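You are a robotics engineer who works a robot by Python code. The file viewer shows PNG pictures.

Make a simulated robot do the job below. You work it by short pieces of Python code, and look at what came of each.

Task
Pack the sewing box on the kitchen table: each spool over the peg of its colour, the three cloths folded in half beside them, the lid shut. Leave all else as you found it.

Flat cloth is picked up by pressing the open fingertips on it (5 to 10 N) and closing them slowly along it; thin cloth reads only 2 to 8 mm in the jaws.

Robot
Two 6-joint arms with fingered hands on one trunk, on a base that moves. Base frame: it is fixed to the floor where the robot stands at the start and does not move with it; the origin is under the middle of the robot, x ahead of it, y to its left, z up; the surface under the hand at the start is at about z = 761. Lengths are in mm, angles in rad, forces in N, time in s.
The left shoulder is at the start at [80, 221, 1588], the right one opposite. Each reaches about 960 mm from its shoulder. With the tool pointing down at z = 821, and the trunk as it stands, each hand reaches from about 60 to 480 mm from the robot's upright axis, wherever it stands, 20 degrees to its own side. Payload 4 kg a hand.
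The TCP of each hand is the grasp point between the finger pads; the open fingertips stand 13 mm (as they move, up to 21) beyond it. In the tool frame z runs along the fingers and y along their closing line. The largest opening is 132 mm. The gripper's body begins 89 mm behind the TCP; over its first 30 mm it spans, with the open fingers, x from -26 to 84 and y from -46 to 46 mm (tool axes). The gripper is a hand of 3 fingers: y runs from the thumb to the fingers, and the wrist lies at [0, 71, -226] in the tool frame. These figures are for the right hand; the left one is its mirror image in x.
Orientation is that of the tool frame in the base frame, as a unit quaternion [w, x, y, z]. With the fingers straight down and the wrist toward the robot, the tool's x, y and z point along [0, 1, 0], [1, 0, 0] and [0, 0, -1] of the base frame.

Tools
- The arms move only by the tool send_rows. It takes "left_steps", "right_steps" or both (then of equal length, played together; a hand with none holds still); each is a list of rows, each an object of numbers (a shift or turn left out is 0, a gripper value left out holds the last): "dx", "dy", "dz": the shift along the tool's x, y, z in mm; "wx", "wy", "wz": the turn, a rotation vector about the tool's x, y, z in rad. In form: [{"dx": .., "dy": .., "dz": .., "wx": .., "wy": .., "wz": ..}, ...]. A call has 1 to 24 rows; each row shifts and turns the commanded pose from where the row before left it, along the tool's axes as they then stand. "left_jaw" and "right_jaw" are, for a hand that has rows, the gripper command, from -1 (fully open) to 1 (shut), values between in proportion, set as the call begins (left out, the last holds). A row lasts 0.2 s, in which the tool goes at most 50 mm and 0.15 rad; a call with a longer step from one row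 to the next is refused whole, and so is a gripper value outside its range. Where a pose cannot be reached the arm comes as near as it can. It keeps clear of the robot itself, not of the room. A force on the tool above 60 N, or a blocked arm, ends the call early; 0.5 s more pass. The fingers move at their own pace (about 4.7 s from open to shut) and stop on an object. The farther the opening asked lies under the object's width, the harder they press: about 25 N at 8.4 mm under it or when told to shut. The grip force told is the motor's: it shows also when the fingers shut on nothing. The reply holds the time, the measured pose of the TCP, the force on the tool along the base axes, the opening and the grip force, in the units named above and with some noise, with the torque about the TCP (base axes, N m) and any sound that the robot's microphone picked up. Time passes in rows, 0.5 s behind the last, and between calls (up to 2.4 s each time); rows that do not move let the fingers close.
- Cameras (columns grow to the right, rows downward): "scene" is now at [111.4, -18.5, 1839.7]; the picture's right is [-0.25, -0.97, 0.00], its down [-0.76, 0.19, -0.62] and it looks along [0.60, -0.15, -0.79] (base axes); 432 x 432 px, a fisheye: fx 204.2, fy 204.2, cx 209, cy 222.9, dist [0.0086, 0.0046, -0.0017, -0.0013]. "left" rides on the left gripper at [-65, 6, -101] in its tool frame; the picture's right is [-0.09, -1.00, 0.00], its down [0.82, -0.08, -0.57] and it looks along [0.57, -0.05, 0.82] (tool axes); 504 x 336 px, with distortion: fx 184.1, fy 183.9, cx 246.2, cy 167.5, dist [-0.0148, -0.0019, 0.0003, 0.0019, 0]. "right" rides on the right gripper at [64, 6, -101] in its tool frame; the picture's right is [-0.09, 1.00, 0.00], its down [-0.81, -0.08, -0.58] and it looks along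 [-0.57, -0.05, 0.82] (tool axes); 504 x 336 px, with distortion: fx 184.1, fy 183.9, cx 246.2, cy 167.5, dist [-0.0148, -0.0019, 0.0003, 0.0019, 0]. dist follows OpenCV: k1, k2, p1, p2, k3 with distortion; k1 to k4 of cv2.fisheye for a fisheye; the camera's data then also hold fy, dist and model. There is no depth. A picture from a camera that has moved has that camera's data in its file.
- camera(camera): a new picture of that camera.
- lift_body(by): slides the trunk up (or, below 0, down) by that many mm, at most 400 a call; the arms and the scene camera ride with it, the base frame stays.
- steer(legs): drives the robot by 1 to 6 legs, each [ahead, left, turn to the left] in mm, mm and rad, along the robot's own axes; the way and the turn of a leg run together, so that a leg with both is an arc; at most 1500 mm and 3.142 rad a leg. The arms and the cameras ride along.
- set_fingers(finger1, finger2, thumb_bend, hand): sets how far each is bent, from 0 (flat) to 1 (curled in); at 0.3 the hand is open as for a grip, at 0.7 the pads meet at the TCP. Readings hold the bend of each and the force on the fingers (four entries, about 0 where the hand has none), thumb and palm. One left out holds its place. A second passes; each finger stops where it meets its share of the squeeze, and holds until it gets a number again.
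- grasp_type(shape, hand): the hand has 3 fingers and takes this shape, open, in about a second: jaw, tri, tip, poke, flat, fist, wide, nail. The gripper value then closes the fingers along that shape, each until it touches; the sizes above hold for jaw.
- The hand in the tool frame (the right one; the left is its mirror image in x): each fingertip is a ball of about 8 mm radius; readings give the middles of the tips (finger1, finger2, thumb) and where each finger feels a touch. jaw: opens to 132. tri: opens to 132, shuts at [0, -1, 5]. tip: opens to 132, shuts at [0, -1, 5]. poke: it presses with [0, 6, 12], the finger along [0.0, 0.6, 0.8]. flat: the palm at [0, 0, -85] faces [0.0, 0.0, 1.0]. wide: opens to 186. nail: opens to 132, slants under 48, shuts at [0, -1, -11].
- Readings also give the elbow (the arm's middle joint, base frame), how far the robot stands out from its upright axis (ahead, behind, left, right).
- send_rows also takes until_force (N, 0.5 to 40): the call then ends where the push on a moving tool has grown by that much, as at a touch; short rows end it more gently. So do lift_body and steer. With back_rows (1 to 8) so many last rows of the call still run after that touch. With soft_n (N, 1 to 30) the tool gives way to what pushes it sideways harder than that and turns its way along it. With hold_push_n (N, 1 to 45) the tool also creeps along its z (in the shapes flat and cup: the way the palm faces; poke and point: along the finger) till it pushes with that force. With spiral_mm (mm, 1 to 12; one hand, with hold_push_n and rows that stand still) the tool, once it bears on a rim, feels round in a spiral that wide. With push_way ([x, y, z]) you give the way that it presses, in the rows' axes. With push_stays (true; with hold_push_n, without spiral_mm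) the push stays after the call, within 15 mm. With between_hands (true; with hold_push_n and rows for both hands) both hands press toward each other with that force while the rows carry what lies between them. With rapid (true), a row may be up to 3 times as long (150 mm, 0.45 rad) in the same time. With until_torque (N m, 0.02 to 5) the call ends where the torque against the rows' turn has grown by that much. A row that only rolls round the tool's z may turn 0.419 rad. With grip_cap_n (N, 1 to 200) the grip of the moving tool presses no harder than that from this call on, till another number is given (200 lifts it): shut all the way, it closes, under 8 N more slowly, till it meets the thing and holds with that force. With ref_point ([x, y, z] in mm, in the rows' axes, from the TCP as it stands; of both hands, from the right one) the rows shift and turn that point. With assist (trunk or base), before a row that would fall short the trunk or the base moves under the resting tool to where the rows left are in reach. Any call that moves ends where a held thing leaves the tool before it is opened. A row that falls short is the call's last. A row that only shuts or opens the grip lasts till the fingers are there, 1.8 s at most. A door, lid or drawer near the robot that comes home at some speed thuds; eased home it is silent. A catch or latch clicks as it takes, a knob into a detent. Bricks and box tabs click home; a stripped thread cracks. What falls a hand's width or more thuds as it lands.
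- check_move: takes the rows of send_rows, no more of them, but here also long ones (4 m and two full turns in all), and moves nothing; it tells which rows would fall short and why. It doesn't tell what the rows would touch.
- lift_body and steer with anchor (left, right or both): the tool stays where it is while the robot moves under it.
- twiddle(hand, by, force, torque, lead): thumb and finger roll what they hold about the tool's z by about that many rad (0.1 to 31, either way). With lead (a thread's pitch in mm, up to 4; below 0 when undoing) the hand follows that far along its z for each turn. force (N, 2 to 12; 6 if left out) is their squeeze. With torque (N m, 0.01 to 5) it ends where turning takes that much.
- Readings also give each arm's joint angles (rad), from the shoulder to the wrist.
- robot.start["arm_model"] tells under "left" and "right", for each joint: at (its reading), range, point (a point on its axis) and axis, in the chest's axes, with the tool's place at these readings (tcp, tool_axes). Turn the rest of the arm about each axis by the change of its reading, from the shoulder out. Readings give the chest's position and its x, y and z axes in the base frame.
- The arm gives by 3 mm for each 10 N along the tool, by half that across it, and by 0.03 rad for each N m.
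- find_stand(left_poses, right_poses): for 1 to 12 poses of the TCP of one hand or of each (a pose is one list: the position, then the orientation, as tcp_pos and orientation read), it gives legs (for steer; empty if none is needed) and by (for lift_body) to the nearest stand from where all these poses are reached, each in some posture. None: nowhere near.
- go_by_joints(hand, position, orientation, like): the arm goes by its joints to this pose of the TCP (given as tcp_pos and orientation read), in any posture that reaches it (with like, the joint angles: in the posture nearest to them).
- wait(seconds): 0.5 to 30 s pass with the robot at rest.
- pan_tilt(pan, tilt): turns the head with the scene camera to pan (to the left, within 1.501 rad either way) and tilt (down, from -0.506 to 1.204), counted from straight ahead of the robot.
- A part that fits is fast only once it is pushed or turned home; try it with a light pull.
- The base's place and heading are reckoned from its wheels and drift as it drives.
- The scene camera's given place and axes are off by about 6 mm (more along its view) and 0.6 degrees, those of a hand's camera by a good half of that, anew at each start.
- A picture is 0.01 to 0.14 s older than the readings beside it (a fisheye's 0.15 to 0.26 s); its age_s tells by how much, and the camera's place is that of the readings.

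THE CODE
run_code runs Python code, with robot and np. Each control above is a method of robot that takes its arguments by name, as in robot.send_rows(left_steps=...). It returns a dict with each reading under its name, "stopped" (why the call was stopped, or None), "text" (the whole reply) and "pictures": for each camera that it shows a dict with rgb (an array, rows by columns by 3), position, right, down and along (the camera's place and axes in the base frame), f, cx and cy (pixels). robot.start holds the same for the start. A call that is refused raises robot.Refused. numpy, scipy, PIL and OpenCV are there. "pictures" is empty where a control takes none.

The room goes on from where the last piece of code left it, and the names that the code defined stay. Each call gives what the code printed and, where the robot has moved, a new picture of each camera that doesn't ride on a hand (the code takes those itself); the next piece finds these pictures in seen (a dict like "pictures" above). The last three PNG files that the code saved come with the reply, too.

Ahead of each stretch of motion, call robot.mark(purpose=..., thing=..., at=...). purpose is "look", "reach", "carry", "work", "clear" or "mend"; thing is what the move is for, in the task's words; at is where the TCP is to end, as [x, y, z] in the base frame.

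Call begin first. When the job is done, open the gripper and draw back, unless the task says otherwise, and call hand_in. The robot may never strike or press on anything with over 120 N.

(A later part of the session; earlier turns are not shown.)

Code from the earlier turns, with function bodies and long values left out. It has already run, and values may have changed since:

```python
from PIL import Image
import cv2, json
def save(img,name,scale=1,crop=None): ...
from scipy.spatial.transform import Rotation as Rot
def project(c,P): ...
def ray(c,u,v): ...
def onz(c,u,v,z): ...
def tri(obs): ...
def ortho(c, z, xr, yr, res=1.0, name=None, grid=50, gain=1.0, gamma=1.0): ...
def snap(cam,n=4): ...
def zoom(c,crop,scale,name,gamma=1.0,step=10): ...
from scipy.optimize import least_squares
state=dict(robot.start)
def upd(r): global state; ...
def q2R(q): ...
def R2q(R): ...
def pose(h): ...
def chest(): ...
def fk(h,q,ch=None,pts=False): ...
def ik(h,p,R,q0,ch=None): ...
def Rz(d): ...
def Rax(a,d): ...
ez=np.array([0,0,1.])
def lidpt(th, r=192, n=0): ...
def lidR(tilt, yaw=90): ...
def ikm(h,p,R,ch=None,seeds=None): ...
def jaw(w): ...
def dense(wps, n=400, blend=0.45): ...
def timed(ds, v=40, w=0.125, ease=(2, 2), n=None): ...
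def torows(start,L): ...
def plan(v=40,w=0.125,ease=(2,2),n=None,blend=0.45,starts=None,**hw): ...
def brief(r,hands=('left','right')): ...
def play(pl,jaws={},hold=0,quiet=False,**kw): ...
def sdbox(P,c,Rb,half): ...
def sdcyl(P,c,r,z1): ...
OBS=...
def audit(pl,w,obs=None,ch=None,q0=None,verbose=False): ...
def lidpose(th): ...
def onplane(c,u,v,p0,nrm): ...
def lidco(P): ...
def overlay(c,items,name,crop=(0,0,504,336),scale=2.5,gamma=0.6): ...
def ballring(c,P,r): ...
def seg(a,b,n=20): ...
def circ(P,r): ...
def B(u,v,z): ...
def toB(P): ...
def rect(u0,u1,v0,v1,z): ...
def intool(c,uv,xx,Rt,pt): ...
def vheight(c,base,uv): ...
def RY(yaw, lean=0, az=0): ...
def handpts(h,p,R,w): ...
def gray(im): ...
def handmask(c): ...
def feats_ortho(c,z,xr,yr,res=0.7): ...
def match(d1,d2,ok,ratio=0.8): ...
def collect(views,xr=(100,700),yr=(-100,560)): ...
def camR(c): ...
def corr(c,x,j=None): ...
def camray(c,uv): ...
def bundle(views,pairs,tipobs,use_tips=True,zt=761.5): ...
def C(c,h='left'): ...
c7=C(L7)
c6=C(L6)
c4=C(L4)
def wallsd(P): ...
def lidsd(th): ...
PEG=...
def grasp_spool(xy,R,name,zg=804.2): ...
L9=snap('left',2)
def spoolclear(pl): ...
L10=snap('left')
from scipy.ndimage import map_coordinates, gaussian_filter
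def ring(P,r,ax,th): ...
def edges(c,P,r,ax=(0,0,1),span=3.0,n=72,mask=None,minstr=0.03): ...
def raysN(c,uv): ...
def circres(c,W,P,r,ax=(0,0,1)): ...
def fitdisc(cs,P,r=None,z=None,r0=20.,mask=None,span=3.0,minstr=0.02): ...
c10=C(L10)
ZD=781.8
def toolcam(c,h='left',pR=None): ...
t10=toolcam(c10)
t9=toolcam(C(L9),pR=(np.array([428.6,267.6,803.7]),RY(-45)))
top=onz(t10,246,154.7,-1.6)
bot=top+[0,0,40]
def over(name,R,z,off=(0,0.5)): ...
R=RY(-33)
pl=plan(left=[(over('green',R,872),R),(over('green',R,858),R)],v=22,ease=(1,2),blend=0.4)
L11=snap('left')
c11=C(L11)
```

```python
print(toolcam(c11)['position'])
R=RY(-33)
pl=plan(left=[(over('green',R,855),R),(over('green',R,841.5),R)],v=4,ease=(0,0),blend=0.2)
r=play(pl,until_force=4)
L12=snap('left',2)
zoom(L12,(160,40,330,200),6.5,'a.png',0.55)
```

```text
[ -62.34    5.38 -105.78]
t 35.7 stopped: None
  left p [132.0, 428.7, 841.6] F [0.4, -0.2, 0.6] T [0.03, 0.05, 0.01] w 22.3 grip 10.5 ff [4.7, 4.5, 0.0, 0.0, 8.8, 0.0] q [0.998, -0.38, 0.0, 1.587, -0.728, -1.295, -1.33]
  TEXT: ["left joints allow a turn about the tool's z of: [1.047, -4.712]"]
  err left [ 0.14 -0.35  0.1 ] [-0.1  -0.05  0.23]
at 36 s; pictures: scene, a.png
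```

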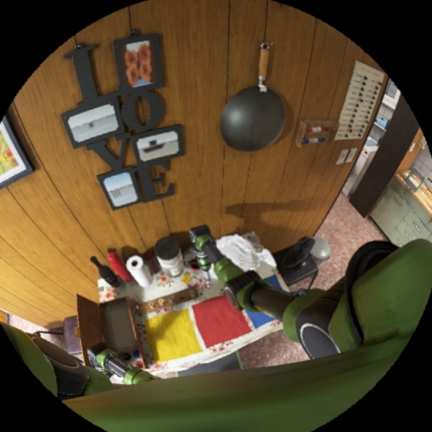

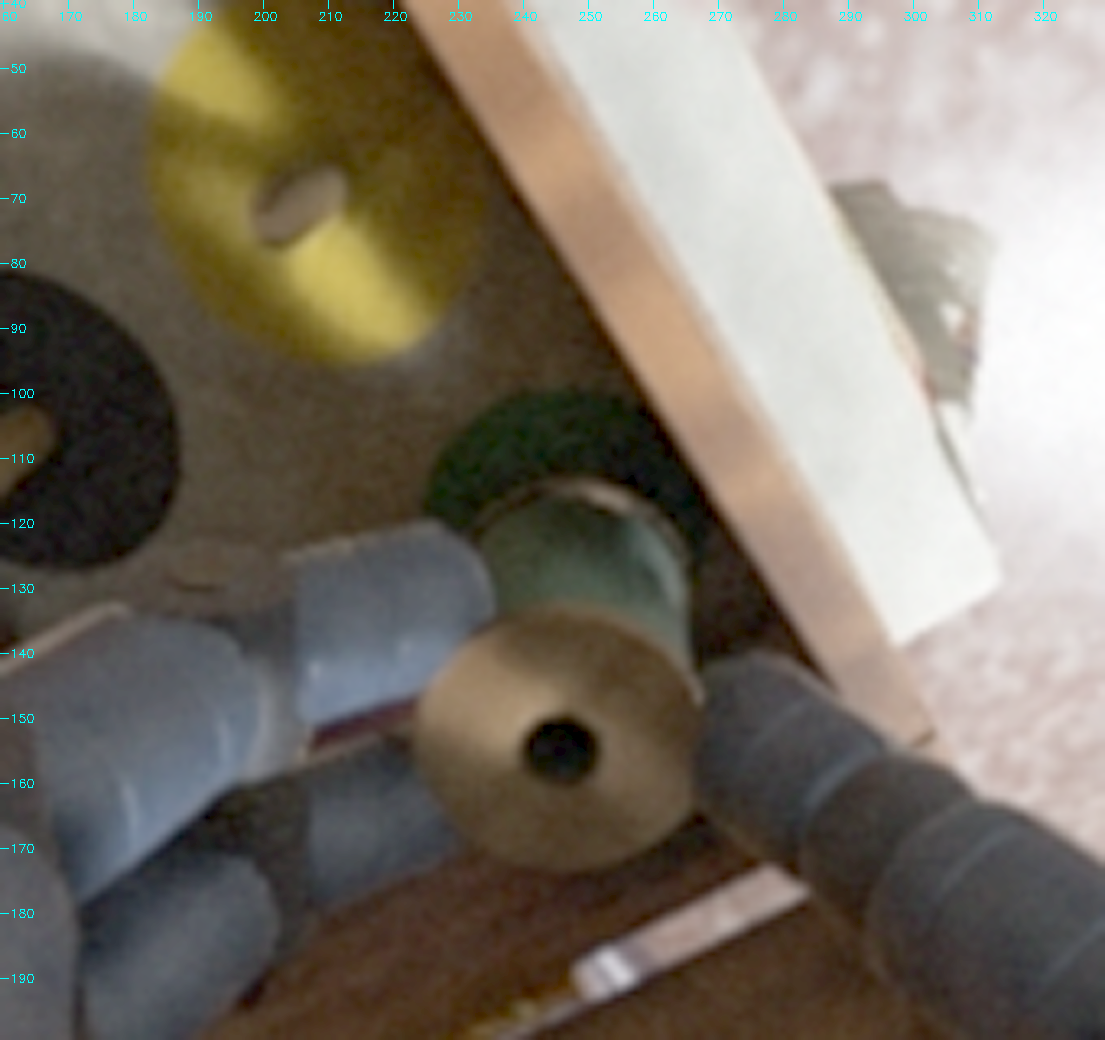

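```python
robot.mark(purpose='clear',thing='green spool',at=[float(x) for x in pose('left')[0]])
r=upd(robot.send_rows(left_steps=[dict(dx=0.)],left_jaw=jaw(32)));brief(r,['left'])
L13=snap('left',2);c13=C(L13)
P=PEG['green']
overlay(c13,[(circ(P+ez*40,15.2),(0,255,0)),(circ(P+ez*40,4),(0,255,0))],'a.png',(160,40,330,200),6.5,0.55)
```

```text
t 36.7 stopped: None
  left p [132.0, 428.7, 841.6] F [0.4, -0.4, 1.3] T [0.07, 0.0, -0.01] w 30.1 grip 0.1 ff [0.0, 0.1, 0.0, 0.1, 0.5, 0.0] q [0.998, -0.38, 0.0, 1.587, -0.73, -1.293, -1.33]
  TEXT: ["left joints allow a turn about the tool's z of: [1.047, -4.712]"]
at 37 s; pictures: scene, a.png
```

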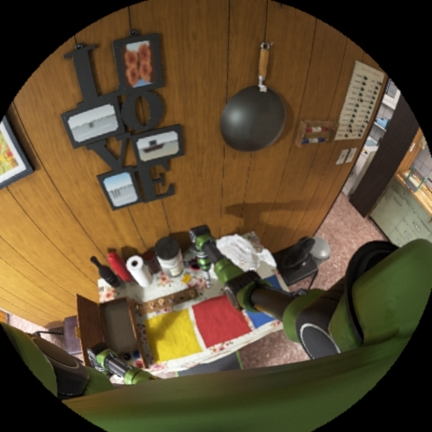

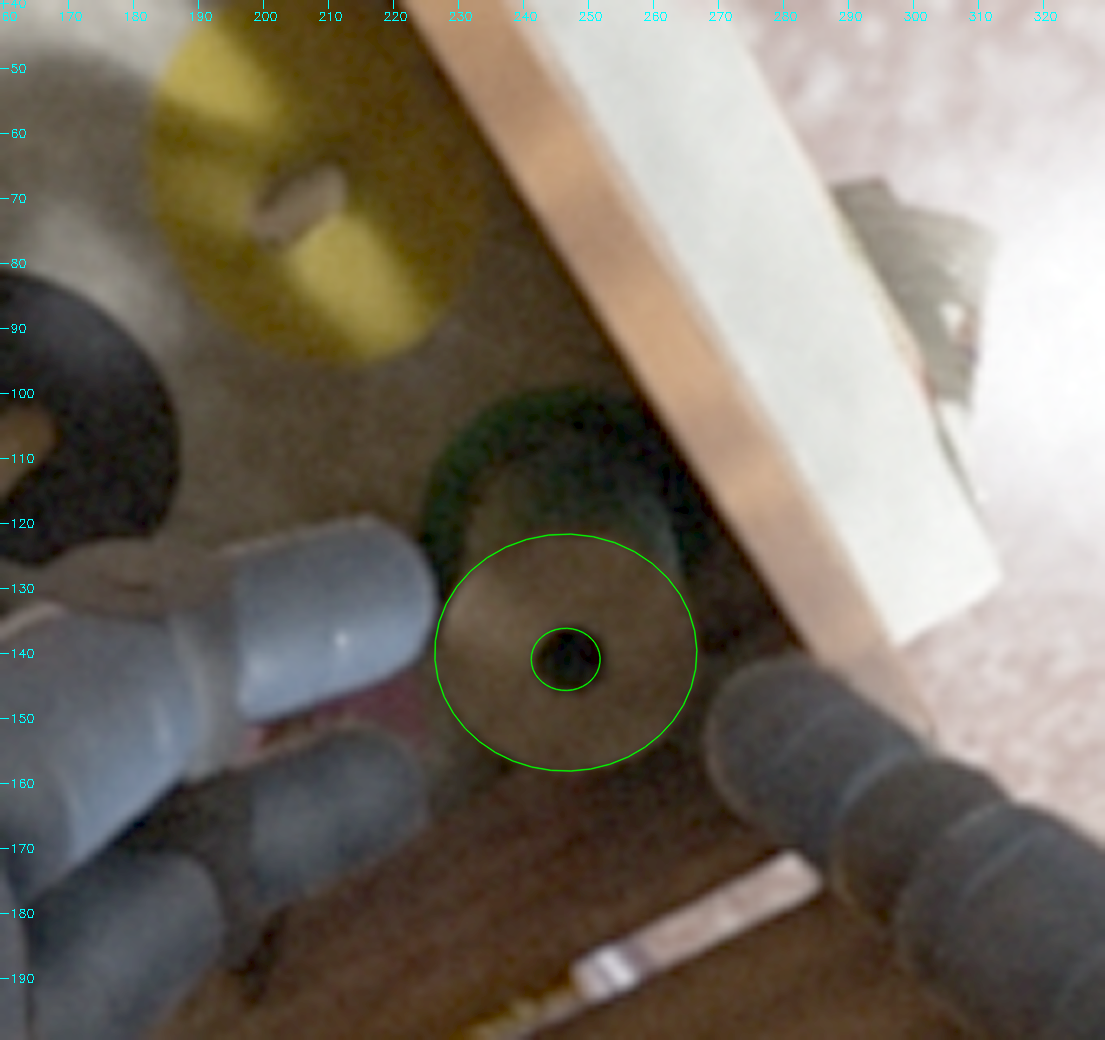

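```python
def go_pick(name,xy,yaw,via=None,zg=804.0,dry=False,w=40):
    p,R=pose('left');Rg=RY(yaw);g=np.r_[xy,zg]-Rg[:,1]*0.5
    Rm=(Rot.from_matrix(R)*Rot.from_rotvec(Rot.from_matrix(R.T@Rg).as_rotvec()*0.15)).as_matrix()
    up=np.r_[p[:2],0]+(np.r_[g[:2],0]-np.r_[p[:2],0])*0.02+ez*875
    wps=[(up,Rm)]+(via or [])+[(np.r_[g[:2],862],Rg),(g,Rg)]
    pl=plan(left=wps,v=42,w=0.13,ease=(2,4),blend=0.35)
    obs=dict(OBS);obs.pop('spools')
    audit(pl,lambda i:32 if i<2 else w,obs)
    if dry: return pl
    robot.mark(purpose='reach',thing=name+' spool',at=[float(x) for x in g])
    st,T=pl;k=2
    r=play((st,{'left':T['left']}),jaws={'left':jaw(w)})
    return r
pl=go_pick('red',(451.6,207.2),-82,dry=True)
for p,R in pl[1]['left']: print(p,round(float((wallsd(handpts('left',p,R,40)[0])-handpts('left',p,R,40)[1]).min())))
```

```text
left rows 14 margin 0.38 err 0.0 dq 0.21 end q [-0.21  0.19  0.    0.88 -0.66 -1.4  -0.99] {'table': (30, 13, 0), 'lid': (8, 0, 13), 'walls': (13, 0, 10)}
[134.13 427.23 852.71] 13
[146.05 418.98 868.63] 31
[180.12 395.42 871.56] 53
[214.3  371.78 871.52] 48
[248.46 348.15 870.43] 32
[282.62 324.52 869.01] 28
[316.78 300.9  867.59] 30
[350.94 277.27 866.14] 27
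[385.06 253.67 863.76] 38
[419.02 230.18 859.14] 58
[445.31 212.   850.47] 71
[451.53 207.7  828.93] 63
[451.53 207.7  812.31] 55
[451.53 207.7  804.  ] 52
at 37 s; pictures: none, as the robot has not moved
```

```python
def grip():
    r=upd(robot.send_rows(left_steps=[dict(dx=0.)],left_jaw=1.0,grip_cap_n=10));brief(r,['left']);return r
r=go_pick('red',(451.6,207.2),-82)
La=snap('left',2)
if not r['stopped']: grip()
Lb=snap('left',2)
zoom(La,(0,0,504,336),2.6,'a.png',0.8,20)
zoom(Lb,(160,80,340,220),6,'b.png',0.8)
```

```text
left rows 14 margin 0.38 err 0.0 dq 0.21 end q [-0.21  0.19  0.    0.88 -0.66 -1.4  -0.99] {'table': (30, 13, 0), 'lid': (8, 0, 13), 'walls': (13, 0, 10)}
t 40.0 stopped: None
  left p [451.5, 207.7, 802.2] F [-0.1, 0.3, 0.5] T [-0.05, -0.03, 0.01] w 39.7 grip 0.0 ff [0.1, 0.2, 0.0, 0.0, 0.1, 0.0] q [-0.22, 0.188, 0.0, 0.881, -0.663, -1.405, -0.986]
  TEXT: ["left joints allow a turn about the tool's z of: [1.571, -4.363]"]
  err left [-0.03  0.   -1.8 ] [ 0.32  0.37 -0.09]
t 41.5 stopped: None
  left p [451.2, 207.9, 802.1] F [0.2, 0.0, 0.1] T [0.0, 0.02, 0.01] w 21.4 grip 6.8 ff [2.9, 4.2, 0.0, 0.1, 6.5, 0.0] q [-0.22, 0.188, 0.0, 0.881, -0.663, -1.405, -0.986]
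  TEXT: ["left joints allow a turn about the tool's z of: [1.571, -4.363]"]
at 42 s; pictures: scene, a.png, b.png
```

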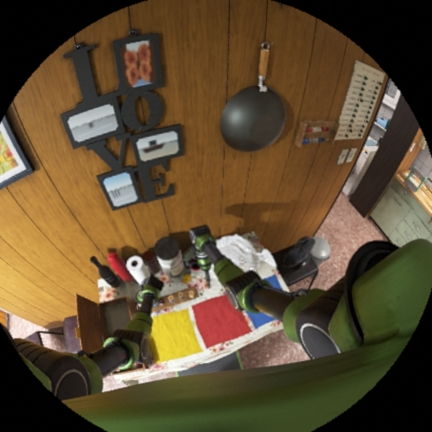

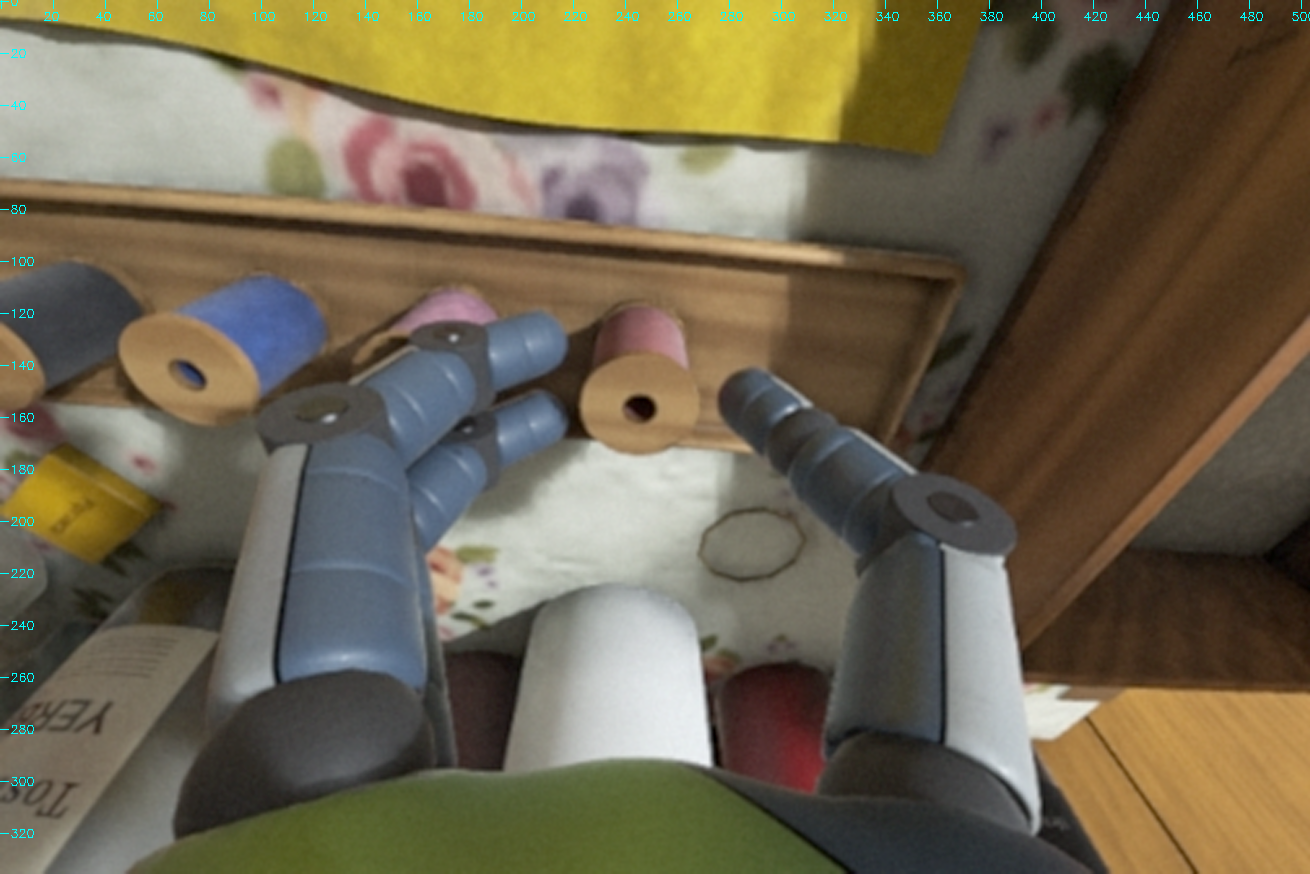

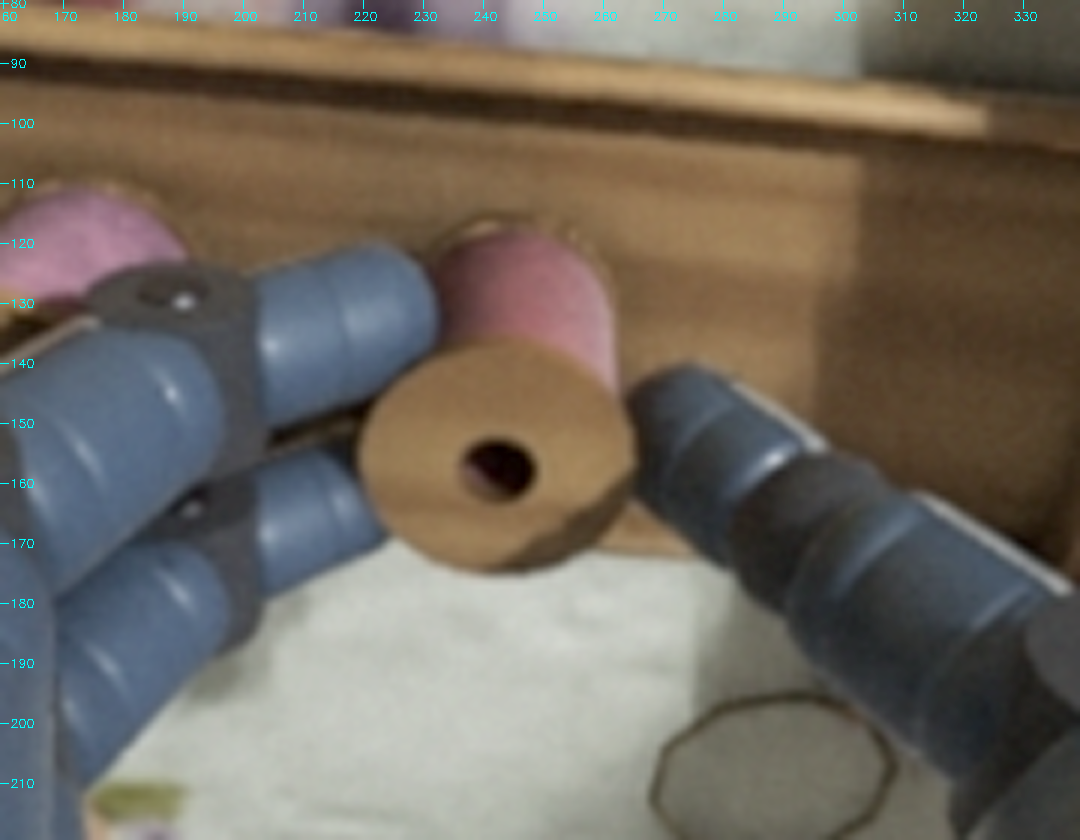

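```python
def carry(name,yaw,zb,via=None,dry=False,zh=None):
    # zb: how far the spool's bottom hangs under the TCP
    p,R=pose('left');Rp=RY(yaw);h=over(name,Rp,zh or 822+zb,(0,1.0))
    wps=[(np.r_[p[:2]+(h[:2]-p[:2])*0.02,884],R)]+(via or [])+[(np.r_[h[:2],884],Rp),(h,Rp)]
    pl=plan(left=wps,v=40,w=0.12,ease=(2,4),blend=0.3)
    obs=dict(OBS);obs.pop('spools');audit(pl,22,obs);print(spoolclear(pl))
    if dry: return pl
    robot.mark(purpose='carry',thing=name+' spool',at=[float(x) for x in h[:2]]+[835.])
    return play(pl)
def inspect(name,zb,refs):
    c=C(snap('left'));t=toolcam(c);zt=zb-40
    g=t['rgb'].astype(float).sum(2);sub=gaussian_filter(g,2)[145:168,235:257];v,u=np.unravel_index(sub.argmin(),sub.shape)
    x,k,e=fitdisc([t],onz(t,u+235,v+145,zt),z=zt,r0=4.2,span=2);top=x[:3];print('top hole in tool',x,k,e)
    for n in refs:
        y,k,e=fitdisc([c],PEG[n],z=ZD,r=20.8,span=2.5);print(n,'shift',y[:2]-PEG[n][:2],k,e)
    bot=top+[0,0,40]
    a=overlay(t,[(circ(top,15.2),(0,255,0)),(circ(bot,15.2),(0,255,0))],None,(205,95,295,185),8,0.6)
    b=overlay(c,[(circ(PEG[n],20.8),(0,255,0)) for n in PEG],None,(130,0,370,200),3.6,0.6)
    Image.fromarray(np.hstack([a,b])).save('a.png')
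    return c,top
r=carry('red',-78,36.8)
c14,top=inspect('red',36.8,['red','yellow'])
```

```text
left rows 14 margin 0.37 err 0.0 dq 0.20 end q [ 0.39 -0.67  0.    1.78 -0.78 -1.11 -1.39] {'table': (40, 0, 0), 'walls': (19, 13, 5)}
[98, 97, 92, 77, 61, 45, 30, 18, 16, 16, 15, 14, 4, 4]
t 44.5 stopped: None
  left p [165.5, 314.7, 880.5] F [0.3, -0.3, -0.2] T [0.05, 0.06, 0.01] w 21.4 grip 6.6 ff [3.0, 4.7, 0.0, 0.1, 6.4, 0.1] q [0.241, -0.668, 0.0, 1.855, -0.744, -1.253, -1.339]
  TEXT: ["left hand out of reach, approached as far as the arm can: row 12 (row 12: the arm would meet the robot's body; short by 19.0 mm and 0.0 rad)", "left joints allow a turn about the tool's z of: [0.0, -0.349]"]
  err left [21.13 -7.65 21.7 ] [ 0.14 -0.22 -0.29]
top hole in tool [ 1.66  2.41 -3.2   4.12] [72] 0.07
red shift [0.63 0.6 ] [64] 0.11
yellow shift [0.48 0.65] [57] 0.32
at 44 s; pictures: scene, a.png
```

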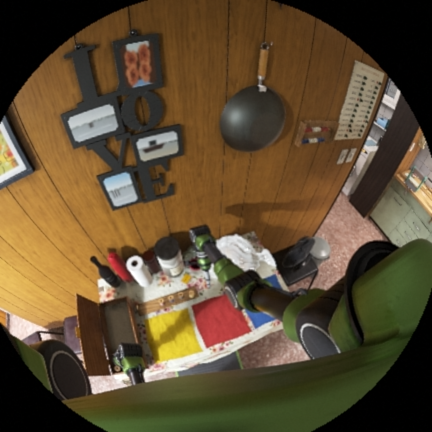

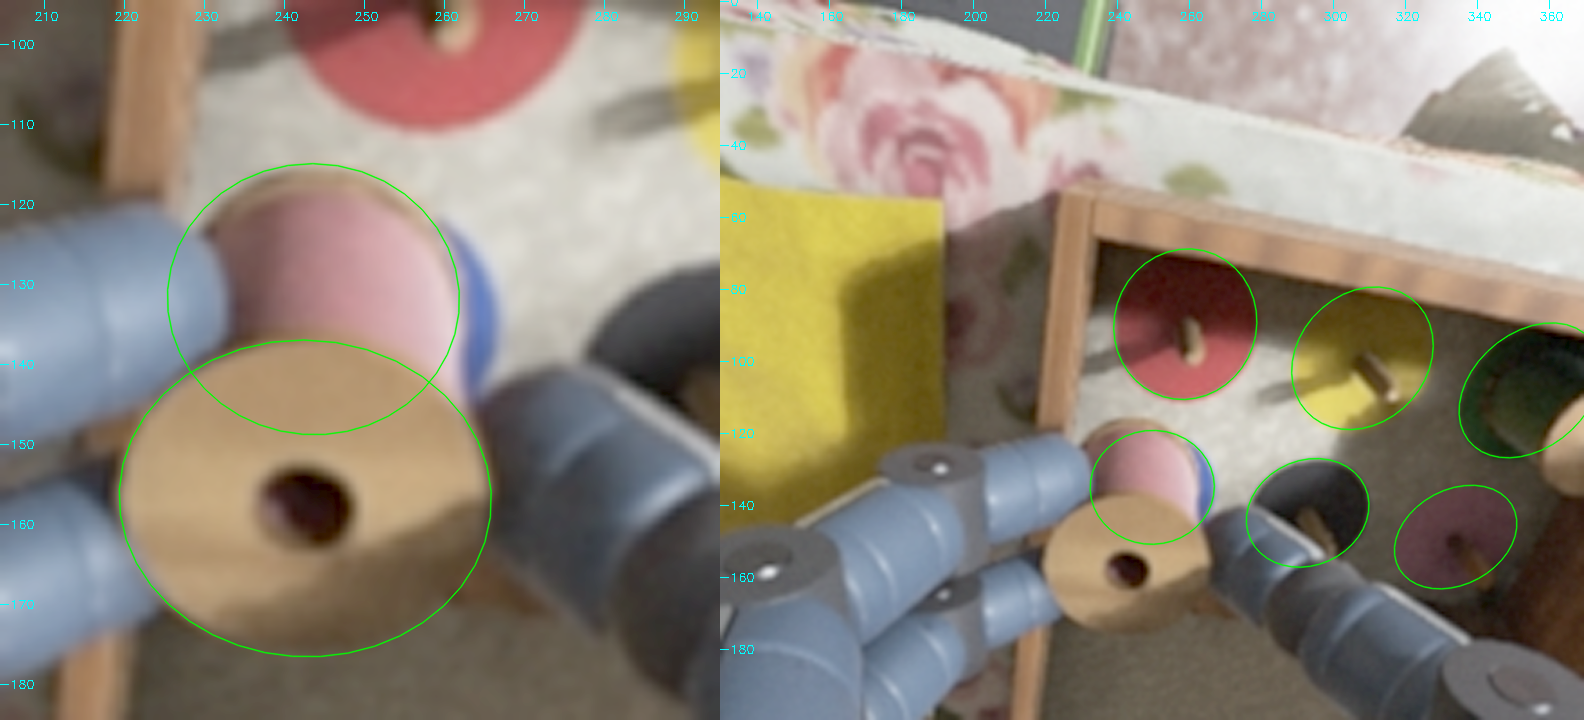

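```python
def chk(h,poses,start=None):
    r=robot.check_move(**{h+'_steps':torows(start or pose(h),poses)})
    return r['text'].split('\n')[0][:170]
for n,yaws in (('red',(-66,-58,-45,-33,-20)),('yellow',(-78,-73,-66)),('blue',(0,-15,-30)),('black',(-73,-45)),('purple',(0,-10))):
    for yaw in yaws:
        R=RY(yaw);print(n,yaw,chk('left',[(over(n,R,880),R),(over(n,R,858),R),(over(n,R,841 if n=='red' else 822),R)]))
```

```text
red -66 left hand would fall short: row 1, 2, 3 (row 1: the arm would meet the robot's body; short by 21.0 mm and 0.192 rad; no clear posture reaches the last pose from here; it 
red -58 left hand would fall short: row 1, 2, 3 (row 1: the arm would meet the robot's body; short by 21.0 mm and 0.332 rad; no clear posture reaches the last pose from here; it 
red -45 left hand would fall short: row 1, 2, 3 (row 1: the arm would meet the robot's body; short by 21.0 mm and 0.541 rad; no clear posture reaches the last pose from here; it 
red -33 left hand would fall short: row 1, 2, 3 (row 1: the arm would meet the robot's body; short by 21.0 mm and 0.733 rad; no clear posture reaches the last pose from here; it 
red -20 left hand would fall short: row 1, 2, 3 (row 1: the arm would meet the robot's body; short by 20.0 mm and 0.925 rad; no clear posture reaches the last pose from here; it 
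yellow -78 left hand would fall short: row 1, 2, 3 (row 1: the arm would meet the robot's body; short by 67.0 mm and 0.0 rad; no clear posture reaches the last pose from here; it do
yellow -73 left hand would fall short: row 1, 2, 3 (row 1: the arm would meet the robot's body; short by 67.0 mm and 0.105 rad; no clear posture reaches the last pose from here; it 
yellow -66 left hand would fall short: row 1, 2, 3 (row 1: the arm would meet the robot's body; short by 67.0 mm and 0.209 rad; no clear posture reaches the last pose from here; it 
blue 0 left hand would fall short: row 1, 2, 3 (row 1: the arm would meet the robot's body; short by 23.0 mm and 0.96 rad; another posture of the arm reaches the last pose; with
blue -15 left hand would fall short: row 1, 2, 3 (row 1: the arm would meet the robot's body; short by 21.0 mm and 0.698 rad; another posture of the arm reaches the last pose; wit
blue -30 left hand would fall short: row 1, 2 (row 1: the arm would meet the robot's body; short by 16.0 mm and 0.419 rad; another posture of the arm reaches the last pose; with a
black -73 left hand would fall short: row 1, 2, 3 (row 1: the arm would meet the robot's body; short by 71.0 mm and 0.105 rad; another posture of the arm reaches the last pose; wit
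black -45 left hand would fall short: row 1, 2, 3 (row 1: the arm would meet the robot's body; short by 70.0 mm and 0.576 rad; another posture of the arm reaches the last pose; wit
purple 0 left hand would fall short: row 1, 2, 3 (row 1: the arm would meet the robot's body; short by 121.0 mm and 1.344 rad; another posture of the arm reaches the last pose; wi
purple -10 left hand would fall short: row 1, 2, 3 (row 1: the arm would meet the robot's body; short by 121.0 mm and 1.187 rad; another posture of the arm reaches the last pose; wi
at 44 s; pictures: scene
```

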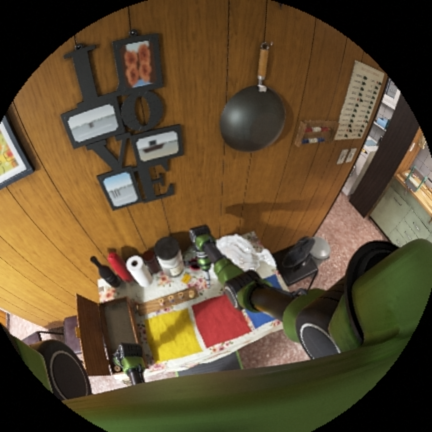

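```python
print(state['left_elbow'],state['stands out'])
R=RY(-66)
print(robot.check_move(left_steps=torows(pose('left'),[(over('red',R,858),R)]))['text'])
R=RY(-73)
print(robot.check_move(left_steps=torows(pose('left'),[(over('yellow',R,830),R)]))['text'])
def P7(p,R): return [float(x) for x in p]+R2q(R)
for n,yaw,z in (('red',-78,841),('red',-40,841),('red',0,841),('red',-78,880),('yellow',-73,822),('yellow',-73,880),('blue',0,822),('blue',0,875),('black',-45,822),('purple',0,822)):
    R=RY(yaw);r=robot.find_stand(left_poses=[P7(over(n,R,z),R)]);q=ikm('left',over(n,R,z),R)[0]
    print(n,yaw,z,r['text'][:160],q,fk('left',q,pts=True)[2][3])
print(r.keys())
```

```text
[-117.0, 172.0, 1270.0] [650.0, 290.0, 380.0, 310.0]
left hand would fall short: row 1 (row 1: the arm would meet the robot's body; short by 30.0 mm and 0.192 rad; no clear posture reaches the last pose from here; it does with the base 100.0 mm ahead and 0.0 to the left; it does with the tool turned by [0.244, 0.105, 0.0] rad about the base axes; with assist the robot looks for a place from which the rows are in reach)
left fingertips at the last pose, as now bent (base frame): [[141.0, 300.0, 853.0], [163.0, 308.0, 853.0], [136.0, 339.0, 854.0]]
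left hand would fall short: row 1 (row 1: the arm would meet the robot's body; short by 84.0 mm and 0.105 rad; no clear posture reaches the last pose from here; it does with the base 100.0 mm ahead and 0.0 to the left; it does with the tool turned by [0.07, -0.244, 0.0] rad about the base axes; with assist the robot looks for a place from which the rows are in reach)
left fingertips at the last pose, as now bent (base frame): [[132.0, 355.0, 825.0], [156.0, 360.0, 825.0], [133.0, 393.0, 826.0]]
red -78 841 legs: [[-75.0, 0.0, 0.0]]
by: 0.0 [ 0.38 -0.64  0.    1.71 -0.8  -1.09 -1.35] [-101.95  148.1  1264.77]
red -40 841 legs: [[0.0, -75.0, 0.0]]
by: 0.0 [ 0.44 -0.54  0.    1.67 -0.62 -1.49 -0.97] [ -67.3   152.39 1246.82]
red 0 841 legs: [[0.0, 75.0, 0.0]]
by: 0.0 [ 0.64 -0.46  0.    1.63 -0.4  -1.75 -0.59] [ -26.56  142.34 1234.22]
red -78 880 legs: [[0.0, 75.0, 0.0]]
by: 0.0 [ 0.38 -0.7   0.    1.86 -0.77 -1.15 -1.42] [-118.3   141.57 1276.05]
yellow -73 822 legs: [[-75.0, 0.0, 0.0]]
by: 0.0 [ 0.83 -0.54  0.    1.61 -0.83 -0.85 -1.61] [ -30.49  101.38 1247.07]
yellow -73 880 legs: [[0.0, -75.0, 0.0]]
by: 0.0 [ 0.83 -0.62  0.    1.84 -0.74 -0.96 -1.74] [ -48.53   81.81 1261.02]
blue 0 822 legs: []
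by: 0.0 [ 0.52 -0.32  0.    1.48 -0.33 -1.78 -0.48] [   7.66  180.07 1219.67]
blue 0 875 legs: []
by: 0.0 [ 0.52 -0.38  0.    1.69 -0.35 -1.92 -0.53] [ -12.04  168.87 1225.44]
black -45 822 legs: []
by: 0.0 [ 0.6  -0.37  0.    1.51 -0.7  -1.36 -1.16] [  -3.31  163.98 1224.09]
purple 0 822 legs: []
by: -100.0 [ 0.89 -0.17  0.    1.35 -0.52 -1.66 -0.8 ] [  62.61  200.78 1211.59]
dict_keys(['stopped', 'text', 'legs', 'by', 'pictures'])
at 44 s; pictures: scene
```

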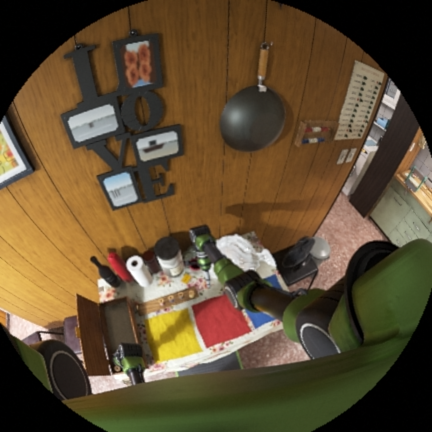

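```python
ims=[ortho(c,0,(-700,700),(-100,1100),2.4,None,grid=100,gamma=0.9) for c in (c6,c4,c14)]
Image.fromarray(np.hstack(ims)).save('a.png')
zoom(c14,(0,0,504,336),2.6,'b.png',0.8,20)
S14=snap('scene',6)
ortho(S14,0,(-200,900),(-900,1100),1.6,'c.png',grid=100)
```

```text
at 44 s; pictures: a.png, b.png, c.png
```

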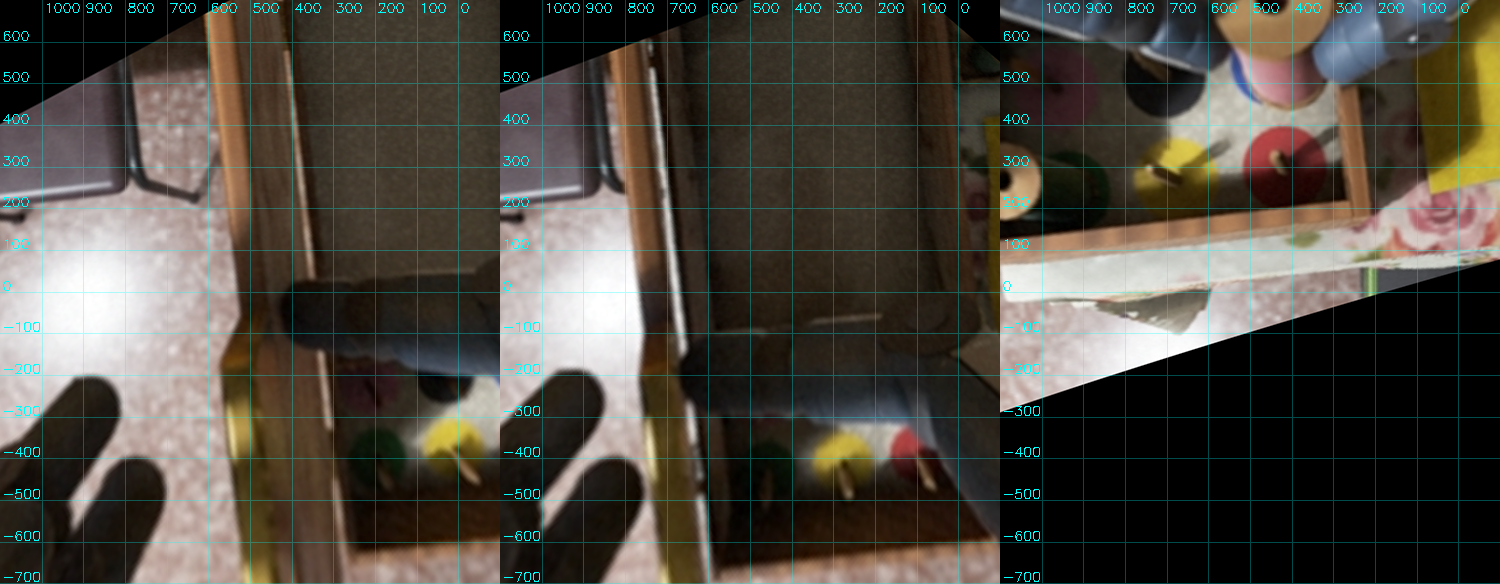

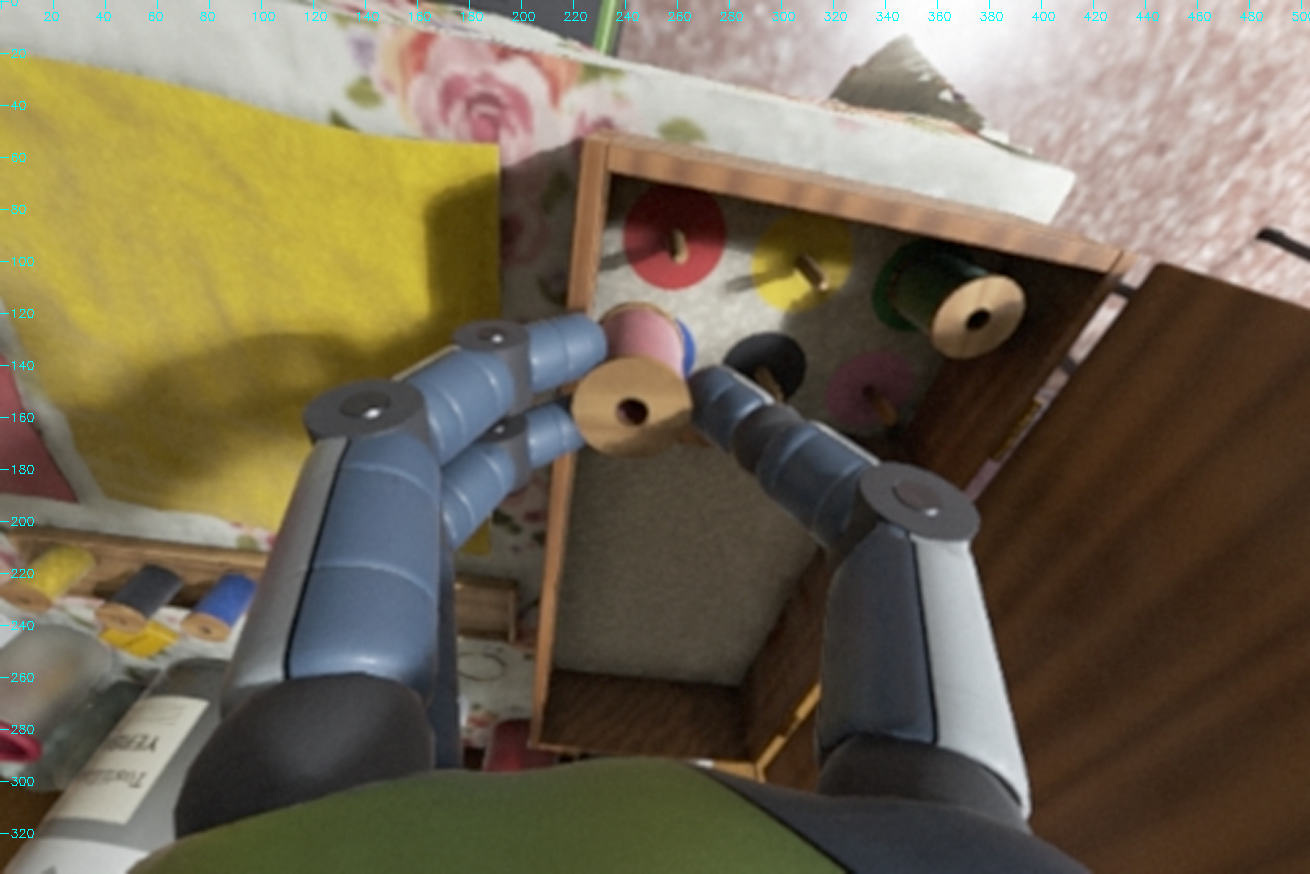

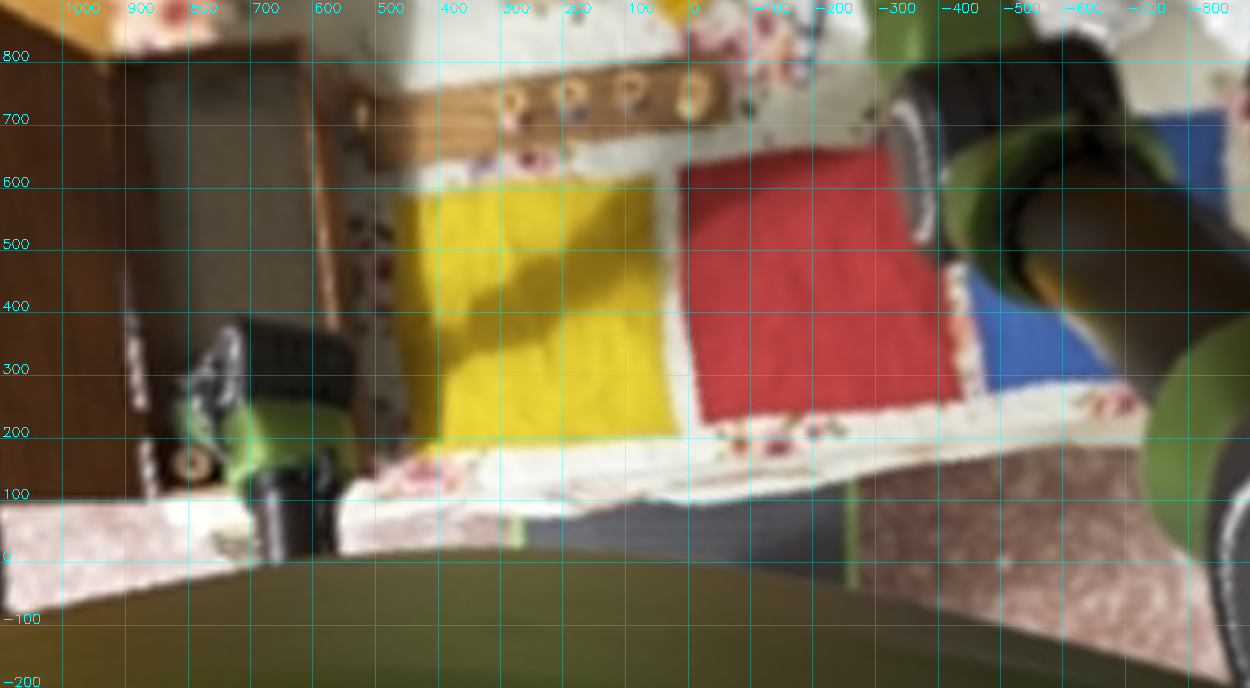

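```python
def CH(dx,dy,L,hd=0): return (np.array([dx,dy,0])+Rz(hd)@[3.5,0,1587.5-L],Rz(hd))
def mgn(h,p,R,ch):
    s=1 if h=='left' else -1
    q,e,mg=ikm(h,np.array(p,float),R,ch,seeds=[[0.2*s,0.1,0,1.3,0,-1.5,0],[0,0.1,0,1.3,-0.5*s,-1.2,-2.0*s],[0,0.1,0,1.3,0.5*s,-1.2,2.0*s]])
    el=fk(h,q,ch,pts=True)[2][3]; el=ch[1].T@(el-ch[0])
    return ('%.2f'%mg if e<1 else ' -- ')+'(%4d,%4d)'%(el[0],el[1])
tests=[('red',over('red',RY(-78),z),RY(-78)) for z in(841,884)]+[('yel',over('yellow',RY(-73),z),RY(-73)) for z in(822,884)]+\
 [('blue',over('blue',RY(y),z),RY(y)) for y in(0,-12) for z in(822,870)]+[('purple',over('purple',RY(-12),z),RY(-12)) for z in(822,870)]+\
 [('s3',(459,152,z),RY(-83)) for z in(804,884)]+[('s5',(466,40,z),RY(-83)) for z in(804,884)]+[('s6',(462,-15,z),RY(y)) for y in(-83,-120) for z in(804,)]
Ls=(0,60,100,140,170)
print(Ls)
for n,p,R in tests: print('%-7s'%n,np.round(p),' '.join(mgn('left',p,R,CH(0,100,L)) for L in Ls))
Ls=(140,170,200,230);print(Ls)
R=RY(-83)
for n,h,p,R in [('boxL','left',B(-46,60,785),R),('boxL','left',B(-46,128,785),R),('boxL','left',B(-46,60,900),R),('boxL','left',B(-46,130,900),R),('boxL','left',B(-46,0,940),R),
   ('boxR','right',B(144,60,785),R),('boxR','right',B(144,128,785),R),('boxR','right',B(144,130,900),R),
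   ('yL','left',(185,125,777),R),('yL','left',(185,125,890),R),('yR','right',(378,148,777),R),('yR','right',(378,148,890),R),
   ('rL','left',(292,-35,777),RY(-173)),('rL','left',(292,-35,890),RY(-173)),('rR','right',(314,-225,777),RY(-173)),('rR','right',(314,-225,890),RY(-173)),
   ('bL','left',(324,-295,777),RY(-173)),('bR','right',(346,-490,777),RY(-173))]:
    print('%-7s'%n,np.round(p),' '.join(mgn(h,p,R,CH(0,100,L)) for L in Ls))
```

```text
(0, 60, 100, 140, 170)
red     [144. 322. 841.] 0.34( -61, 339) 0.20( -80, 355) 0.11( -90, 363) 0.02( -98, 369)  -- (-113, 366)
red     [144. 322. 884.] 0.24( -75, 351) 0.10( -91, 364) 0.01( -98, 370)  -- (-121, 363)  -- (-139, 353)
yel     [138. 376. 822.] 0.52(-110, 249) 0.43(-138, 253) 0.38(-153, 255) 0.33(-165, 257) 0.28(-172, 258)
yel     [138. 376. 884.] 0.43(-139, 253) 0.36(-160, 256) 0.29(-170, 258) 0.21(-178, 259) 0.12(-182, 260)
blue    [196. 327. 822.] 0.17( -30, 216) 0.01( -56, 215)  -- ( -84, 213)  -- (-111, 210)  -- (-129, 208)
blue    [196. 327. 870.] 0.04( -51, 215)  -- ( -90, 212)  -- (-116, 210)  -- (-140, 206)  -- (-156, 203)
blue    [196. 327. 822.] 0.18( -31, 224) 0.02( -57, 225)  -- ( -83, 223)  -- (-110, 219)  -- (-127, 214)
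blue    [196. 327. 870.] 0.05( -53, 225)  -- ( -89, 223)  -- (-115, 218)  -- (-137, 210)  -- (-152, 202)
purple  [184. 435. 822.] 0.32(  -6, 171) 0.17( -28, 158) 0.07( -38, 153)  -- ( -47, 145)  -- ( -56, 133)
purple  [184. 435. 870.] 0.20( -24, 161) 0.05( -40, 152)  -- ( -50, 142)  -- ( -60, 126)  -- ( -66, 114)
s3      [459 152 804] 0.25( 269, 101) 0.32( 200, 143) 0.19( 184, 153) 0.08( 175, 159) 0.00( 172, 161)
s3      [459 152 884] 0.25( 191, 149) 0.08( 175, 159)  -- ( 168, 163)  -- ( 156, 173)  -- ( 147, 178)
s5      [466  40 804]  -- ( 266,  53)  -- ( 280,  38) 0.24( 240,  74) 0.09( 224,  88) 0.00( 218,  94)
s5      [466  40 884] 0.35( 255,  61) 0.09( 224,  88)  -- ( 216,  96)  -- ( 204, 109)  -- ( 194, 119)
s6      [462 -15 804]  -- ( 258,  34)  -- ( 270,  19)  -- ( 278,  10) 0.15( 246,  43) 0.04( 236,  53)
s6      [462 -15 804]  -- ( 244,  32)  -- ( 256,  14) 0.50( 219,  56) 0.36( 205,  72) 0.28( 200,  78)
(140, 170, 200, 230)
boxL    [268. 358. 785.] 0.36( -55, 241) 0.30( -61, 242) 0.23( -64, 243) 0.17( -66, 243)
boxL    [260. 426. 785.] 0.59( -61, 194) 0.53( -67, 192) 0.46( -71, 192) 0.38( -72, 192)
boxL    [268. 358. 900.] 0.11( -65, 243) 0.04( -61, 242)  -- ( -59, 240)  -- ( -62, 236)
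boxL    [260. 428. 900.] 0.31( -71, 190) 0.22( -68, 191) 0.15( -61, 192) 0.07( -50, 194)
boxL    [276. 299. 940.]  -- ( -55, 268)  -- ( -62, 266)  -- ( -68, 264)  -- ( -65, 259)
boxR    [457. 381. 785.]  -- ( 275,   2) 0.55( 253, -23) 0.75( 242, -35) 0.87( 236, -42)
boxR    [449. 449. 785.]  -- ( 257,  22)  -- ( 263,  29)  -- ( 269,  35) 0.39( 262,  25)
boxR    [449. 451. 900.] 0.58( 254,  15) 0.73( 249,   8) 0.72( 247,   5) 0.68( 247,   5)
yL      [185 125 777]  -- (  47, 285)  -- (  37, 303)  -- (  28, 320)  -- (  19, 335)
yL      [185 125 890]  -- (  12, 345)  -- (   3, 357)  -- (  -5, 368)  -- ( -14, 377)
yR      [378 148 777] 0.80( 100,-205) 0.73(  96,-208) 0.65(  94,-209) 0.58(  95,-209)
yR      [378 148 890] 0.53(  97,-208) 0.46( 101,-205) 0.39( 107,-201) 0.31( 116,-195)
rL      [292 -35 777] 0.67(  96, 169) 0.60(  94, 174) 0.53(  93, 176) 0.47(  93, 176)
rL      [292 -35 890] 0.41(  94, 174) 0.35(  96, 170) 0.28(  99, 163) 0.21( 102, 154)
rR      [ 314 -225  777] 0.69( -32,-146) 0.59( -38,-142) 0.50( -41,-140) 0.41( -43,-139)
rR      [ 314 -225  890] 0.34( -43,-139) 0.26( -40,-140) 0.18( -35,-144) 0.11( -27,-149)
bL      [ 324 -295  777]  -- ( 161, -72)  -- ( 163, -80)  -- ( 164, -88)  -- ( 165, -96)
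bR      [ 346 -490  777] 0.76( 118,-301) 0.68( 115,-296) 0.61( 114,-293) 0.54( 114,-293)
at 44 s; pictures: none, as the robot has not moved
```

```python
for n,yaw,z in (('red',95,841),('red',110,841),('red',110,872),('yellow',87,822),('yellow',87,872),('yellow',100,872),('blue',97,841),('blue',97,872),('black',97,822),('black',97,872),('purple',0,822),('purple',10,872)):
    R=RY(yaw);r=robot.find_stand(left_poses=[P7(over(n,R,z),R)]);q,e,mg=ikm('left',over(n,R,z),R)
    print(n,yaw,z,r['legs'],r['by'],round(mg,2),fk('left',q,pts=True)[2][3])
R=RY(100)
h=over('red',R,860,(1.9,2.3))
pl=plan(left=[(np.array([195,322,878.]),RY(-55)),(np.array([212,332,878.]),RY(0,6,30)),(np.array([190,335,878.]),RY(55,9,55)),(np.r_[h[:2],876],RY(97,2,70)),(h,R)],v=30,w=0.145,ease=(1,2),blend=0.4)
audit(pl,22);print(spoolclear(pl))
print(robot.check_move(left_steps=torows(pose('left'),pl[1]['left'][:24]))['text'])
```

```text
red 95 841 [] 0.0 0.18 [  38.75  105.8  1230.82]
red 110 841 [] 0.0 0.24 [  47.5    95.37 1233.47]
red 110 872 [] 0.0 0.16 [  44.32   82.76 1238.48]
yellow 87 822 [[0.0, 75.0, 0.0]] 0.0 0.16 [  60.78  156.71 1216.6 ]
yellow 87 872 [] 0.0 0.01 [  54.95  136.08 1221.07]
yellow 100 872 [] 0.0 0.05 [  59.64  130.45 1222.14]
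blue 97 841 [] 0.0 0.24 [  26.95  136.65 1223.82]
blue 97 872 [] 0.0 0.16 [  20.34  125.96 1227.46]
black 97 822 [[0.0, 75.0, 0.0]] 0.0 0.22 [  58.78  175.78 1213.92]
black 97 872 [] 0.0 0.08 [  50.06  156.28 1217.34]
purple 0 822 [] -100.0 0.35 [  62.61  200.78 1211.59]
purple 10 872 [] 0.0 0.15 [  55.34  190.09 1212.68]
left rows 24 margin 0.12 err 0.0 dq 0.10 end q [ 1.25 -0.46  0.    1.69  0.32 -1.85  0.48] {'walls': (20, 23, 0)}
[14, 14, 14, 14, 15, 16, 17, 19, 19, 20, 21, 23, 24, 25, 26, 26, 26, 26, 25, 22, 19, 14, 7, 6]
left hand would fall short: row 6, 7, 8, 9, 10, 11, 12, 13, 14, 15, 16, 17, 18, 19, 20, 21, 22 (row 6: the arm would meet the robot's body; short by 2.0 mm and 0.087 rad; another posture of the arm reaches the last pose; with assist the robot looks for a place from which the rows are in reach)
left fingertips at the last pose, as now bent (base frame): [[155.0, 339.0, 855.0], [131.0, 337.0, 855.0], [150.0, 301.0, 856.0]]
at 44 s; pictures: scene
```

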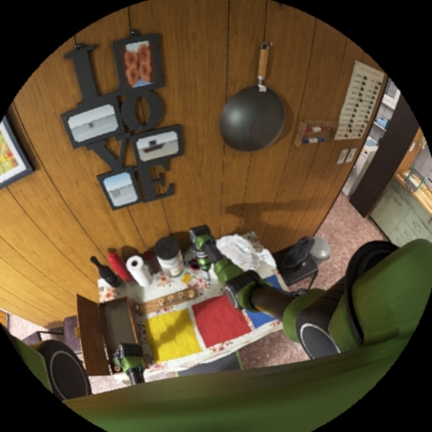

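```python
qs=audit(pl,22)['left']
print([tuple(fk('left',q,pts=True)[2][3][:2].round().astype(int).tolist()) for q in qs])
pl=plan(left=[(np.array([215,325,878.]),RY(-62)),(np.array([245,345,878.]),RY(-5,5,30)),(np.array([210,345,878.]),RY(55,7,55)),(np.r_[h[:2]+[3,3],876],RY(97,2,70)),(h,R)],v=30,w=0.148,ease=(1,2),blend=0.4)
qs=audit(pl,22)['left'];print(spoolclear(pl))
print([tuple(fk('left',q,pts=True)[2][3][:2].round().astype(int).tolist()) for q in qs])
rows=torows(pose('left'),pl[1]['left'][:23]+[(over('red',R,841,(1.9,2.3)),R)])
print(robot.check_move(left_steps=rows)['text'])
```

```text
left rows 24 margin 0.12 err 0.0 dq 0.10 end q [ 1.25 -0.46  0.    1.69  0.32 -1.85  0.48] {'walls': (20, 23, 0)}
[(-108, 175), (-92, 177), (-77, 178), (-65, 177), (-56, 176), (-48, 174), (-41, 172), (-35, 170), (-29, 168), (-25, 165), (-21, 162), (-18, 158), (-16, 153), (-15, 147), (-13, 141), (-10, 134), (-8, 127), (-4, 120), (1, 112), (8, 104), (16, 96), (26, 89), (33, 88), (37, 95)]
left rows 23 margin 0.07 err 0.0 dq 0.12 end q [ 1.25 -0.46  0.    1.69  0.32 -1.85  0.48] {'walls': (20, 22, 0)}
[14, 14, 16, 17, 19, 21, 23, 26, 27, 28, 30, 31, 32, 33, 33, 32, 31, 30, 27, 23, 18, 9, 6]
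[(-102, 177), (-74, 183), (-57, 184), (-43, 184), (-32, 184), (-22, 183), (-13, 183), (-5, 183), (0, 182), (4, 181), (7, 178), (8, 174), (8, 169), (7, 164), (7, 157), (7, 150), (7, 141), (8, 130), (11, 118), (17, 106), (25, 95), (33, 90), (37, 95)]
every row is in reach
left fingertips at the last pose, as now bent (base frame): [[155.0, 339.0, 836.0], [131.0, 337.0, 836.0], [150.0, 300.0, 837.0]]
at 44 s; pictures: scene
```

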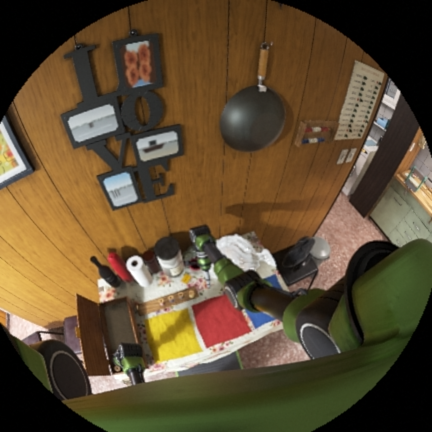

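```python
robot.mark(purpose='carry',thing='red spool',at=[float(x) for x in h[:2]]+[840.])
r=play(pl)
c15,top=inspect('red',36.8,['red','blue','yellow','black'])
```

```text
t 49.7 stopped: None
  left p [146.7, 318.8, 860.0] F [0.0, -0.1, 0.4] T [0.03, 0.0, 0.01] w 21.4 grip 7.1 ff [3.0, 4.7, 0.0, 0.0, 6.4, 0.1] q [1.267, -0.466, 0.0, 1.698, 0.314, -1.857, 0.468]
  TEXT: ["left joints allow a turn about the tool's z of: [1.222, -2.094]"]
  err left [-0.14 -0.64  0.  ] [ 0.12 -0.1  -0.13]
top hole in tool [ 1.    1.78 -3.2   4.18] [72] 0.07
red shift [ 0.89 -0.84] [46] 0.07
blue shift [ 0.79 -0.85] [72] 0.06
yellow shift [ 0.64 -0.76] [51] 0.2
black shift [ 0.73 -0.87] [72] 0.08
at 50 s; pictures: scene, a.png
```

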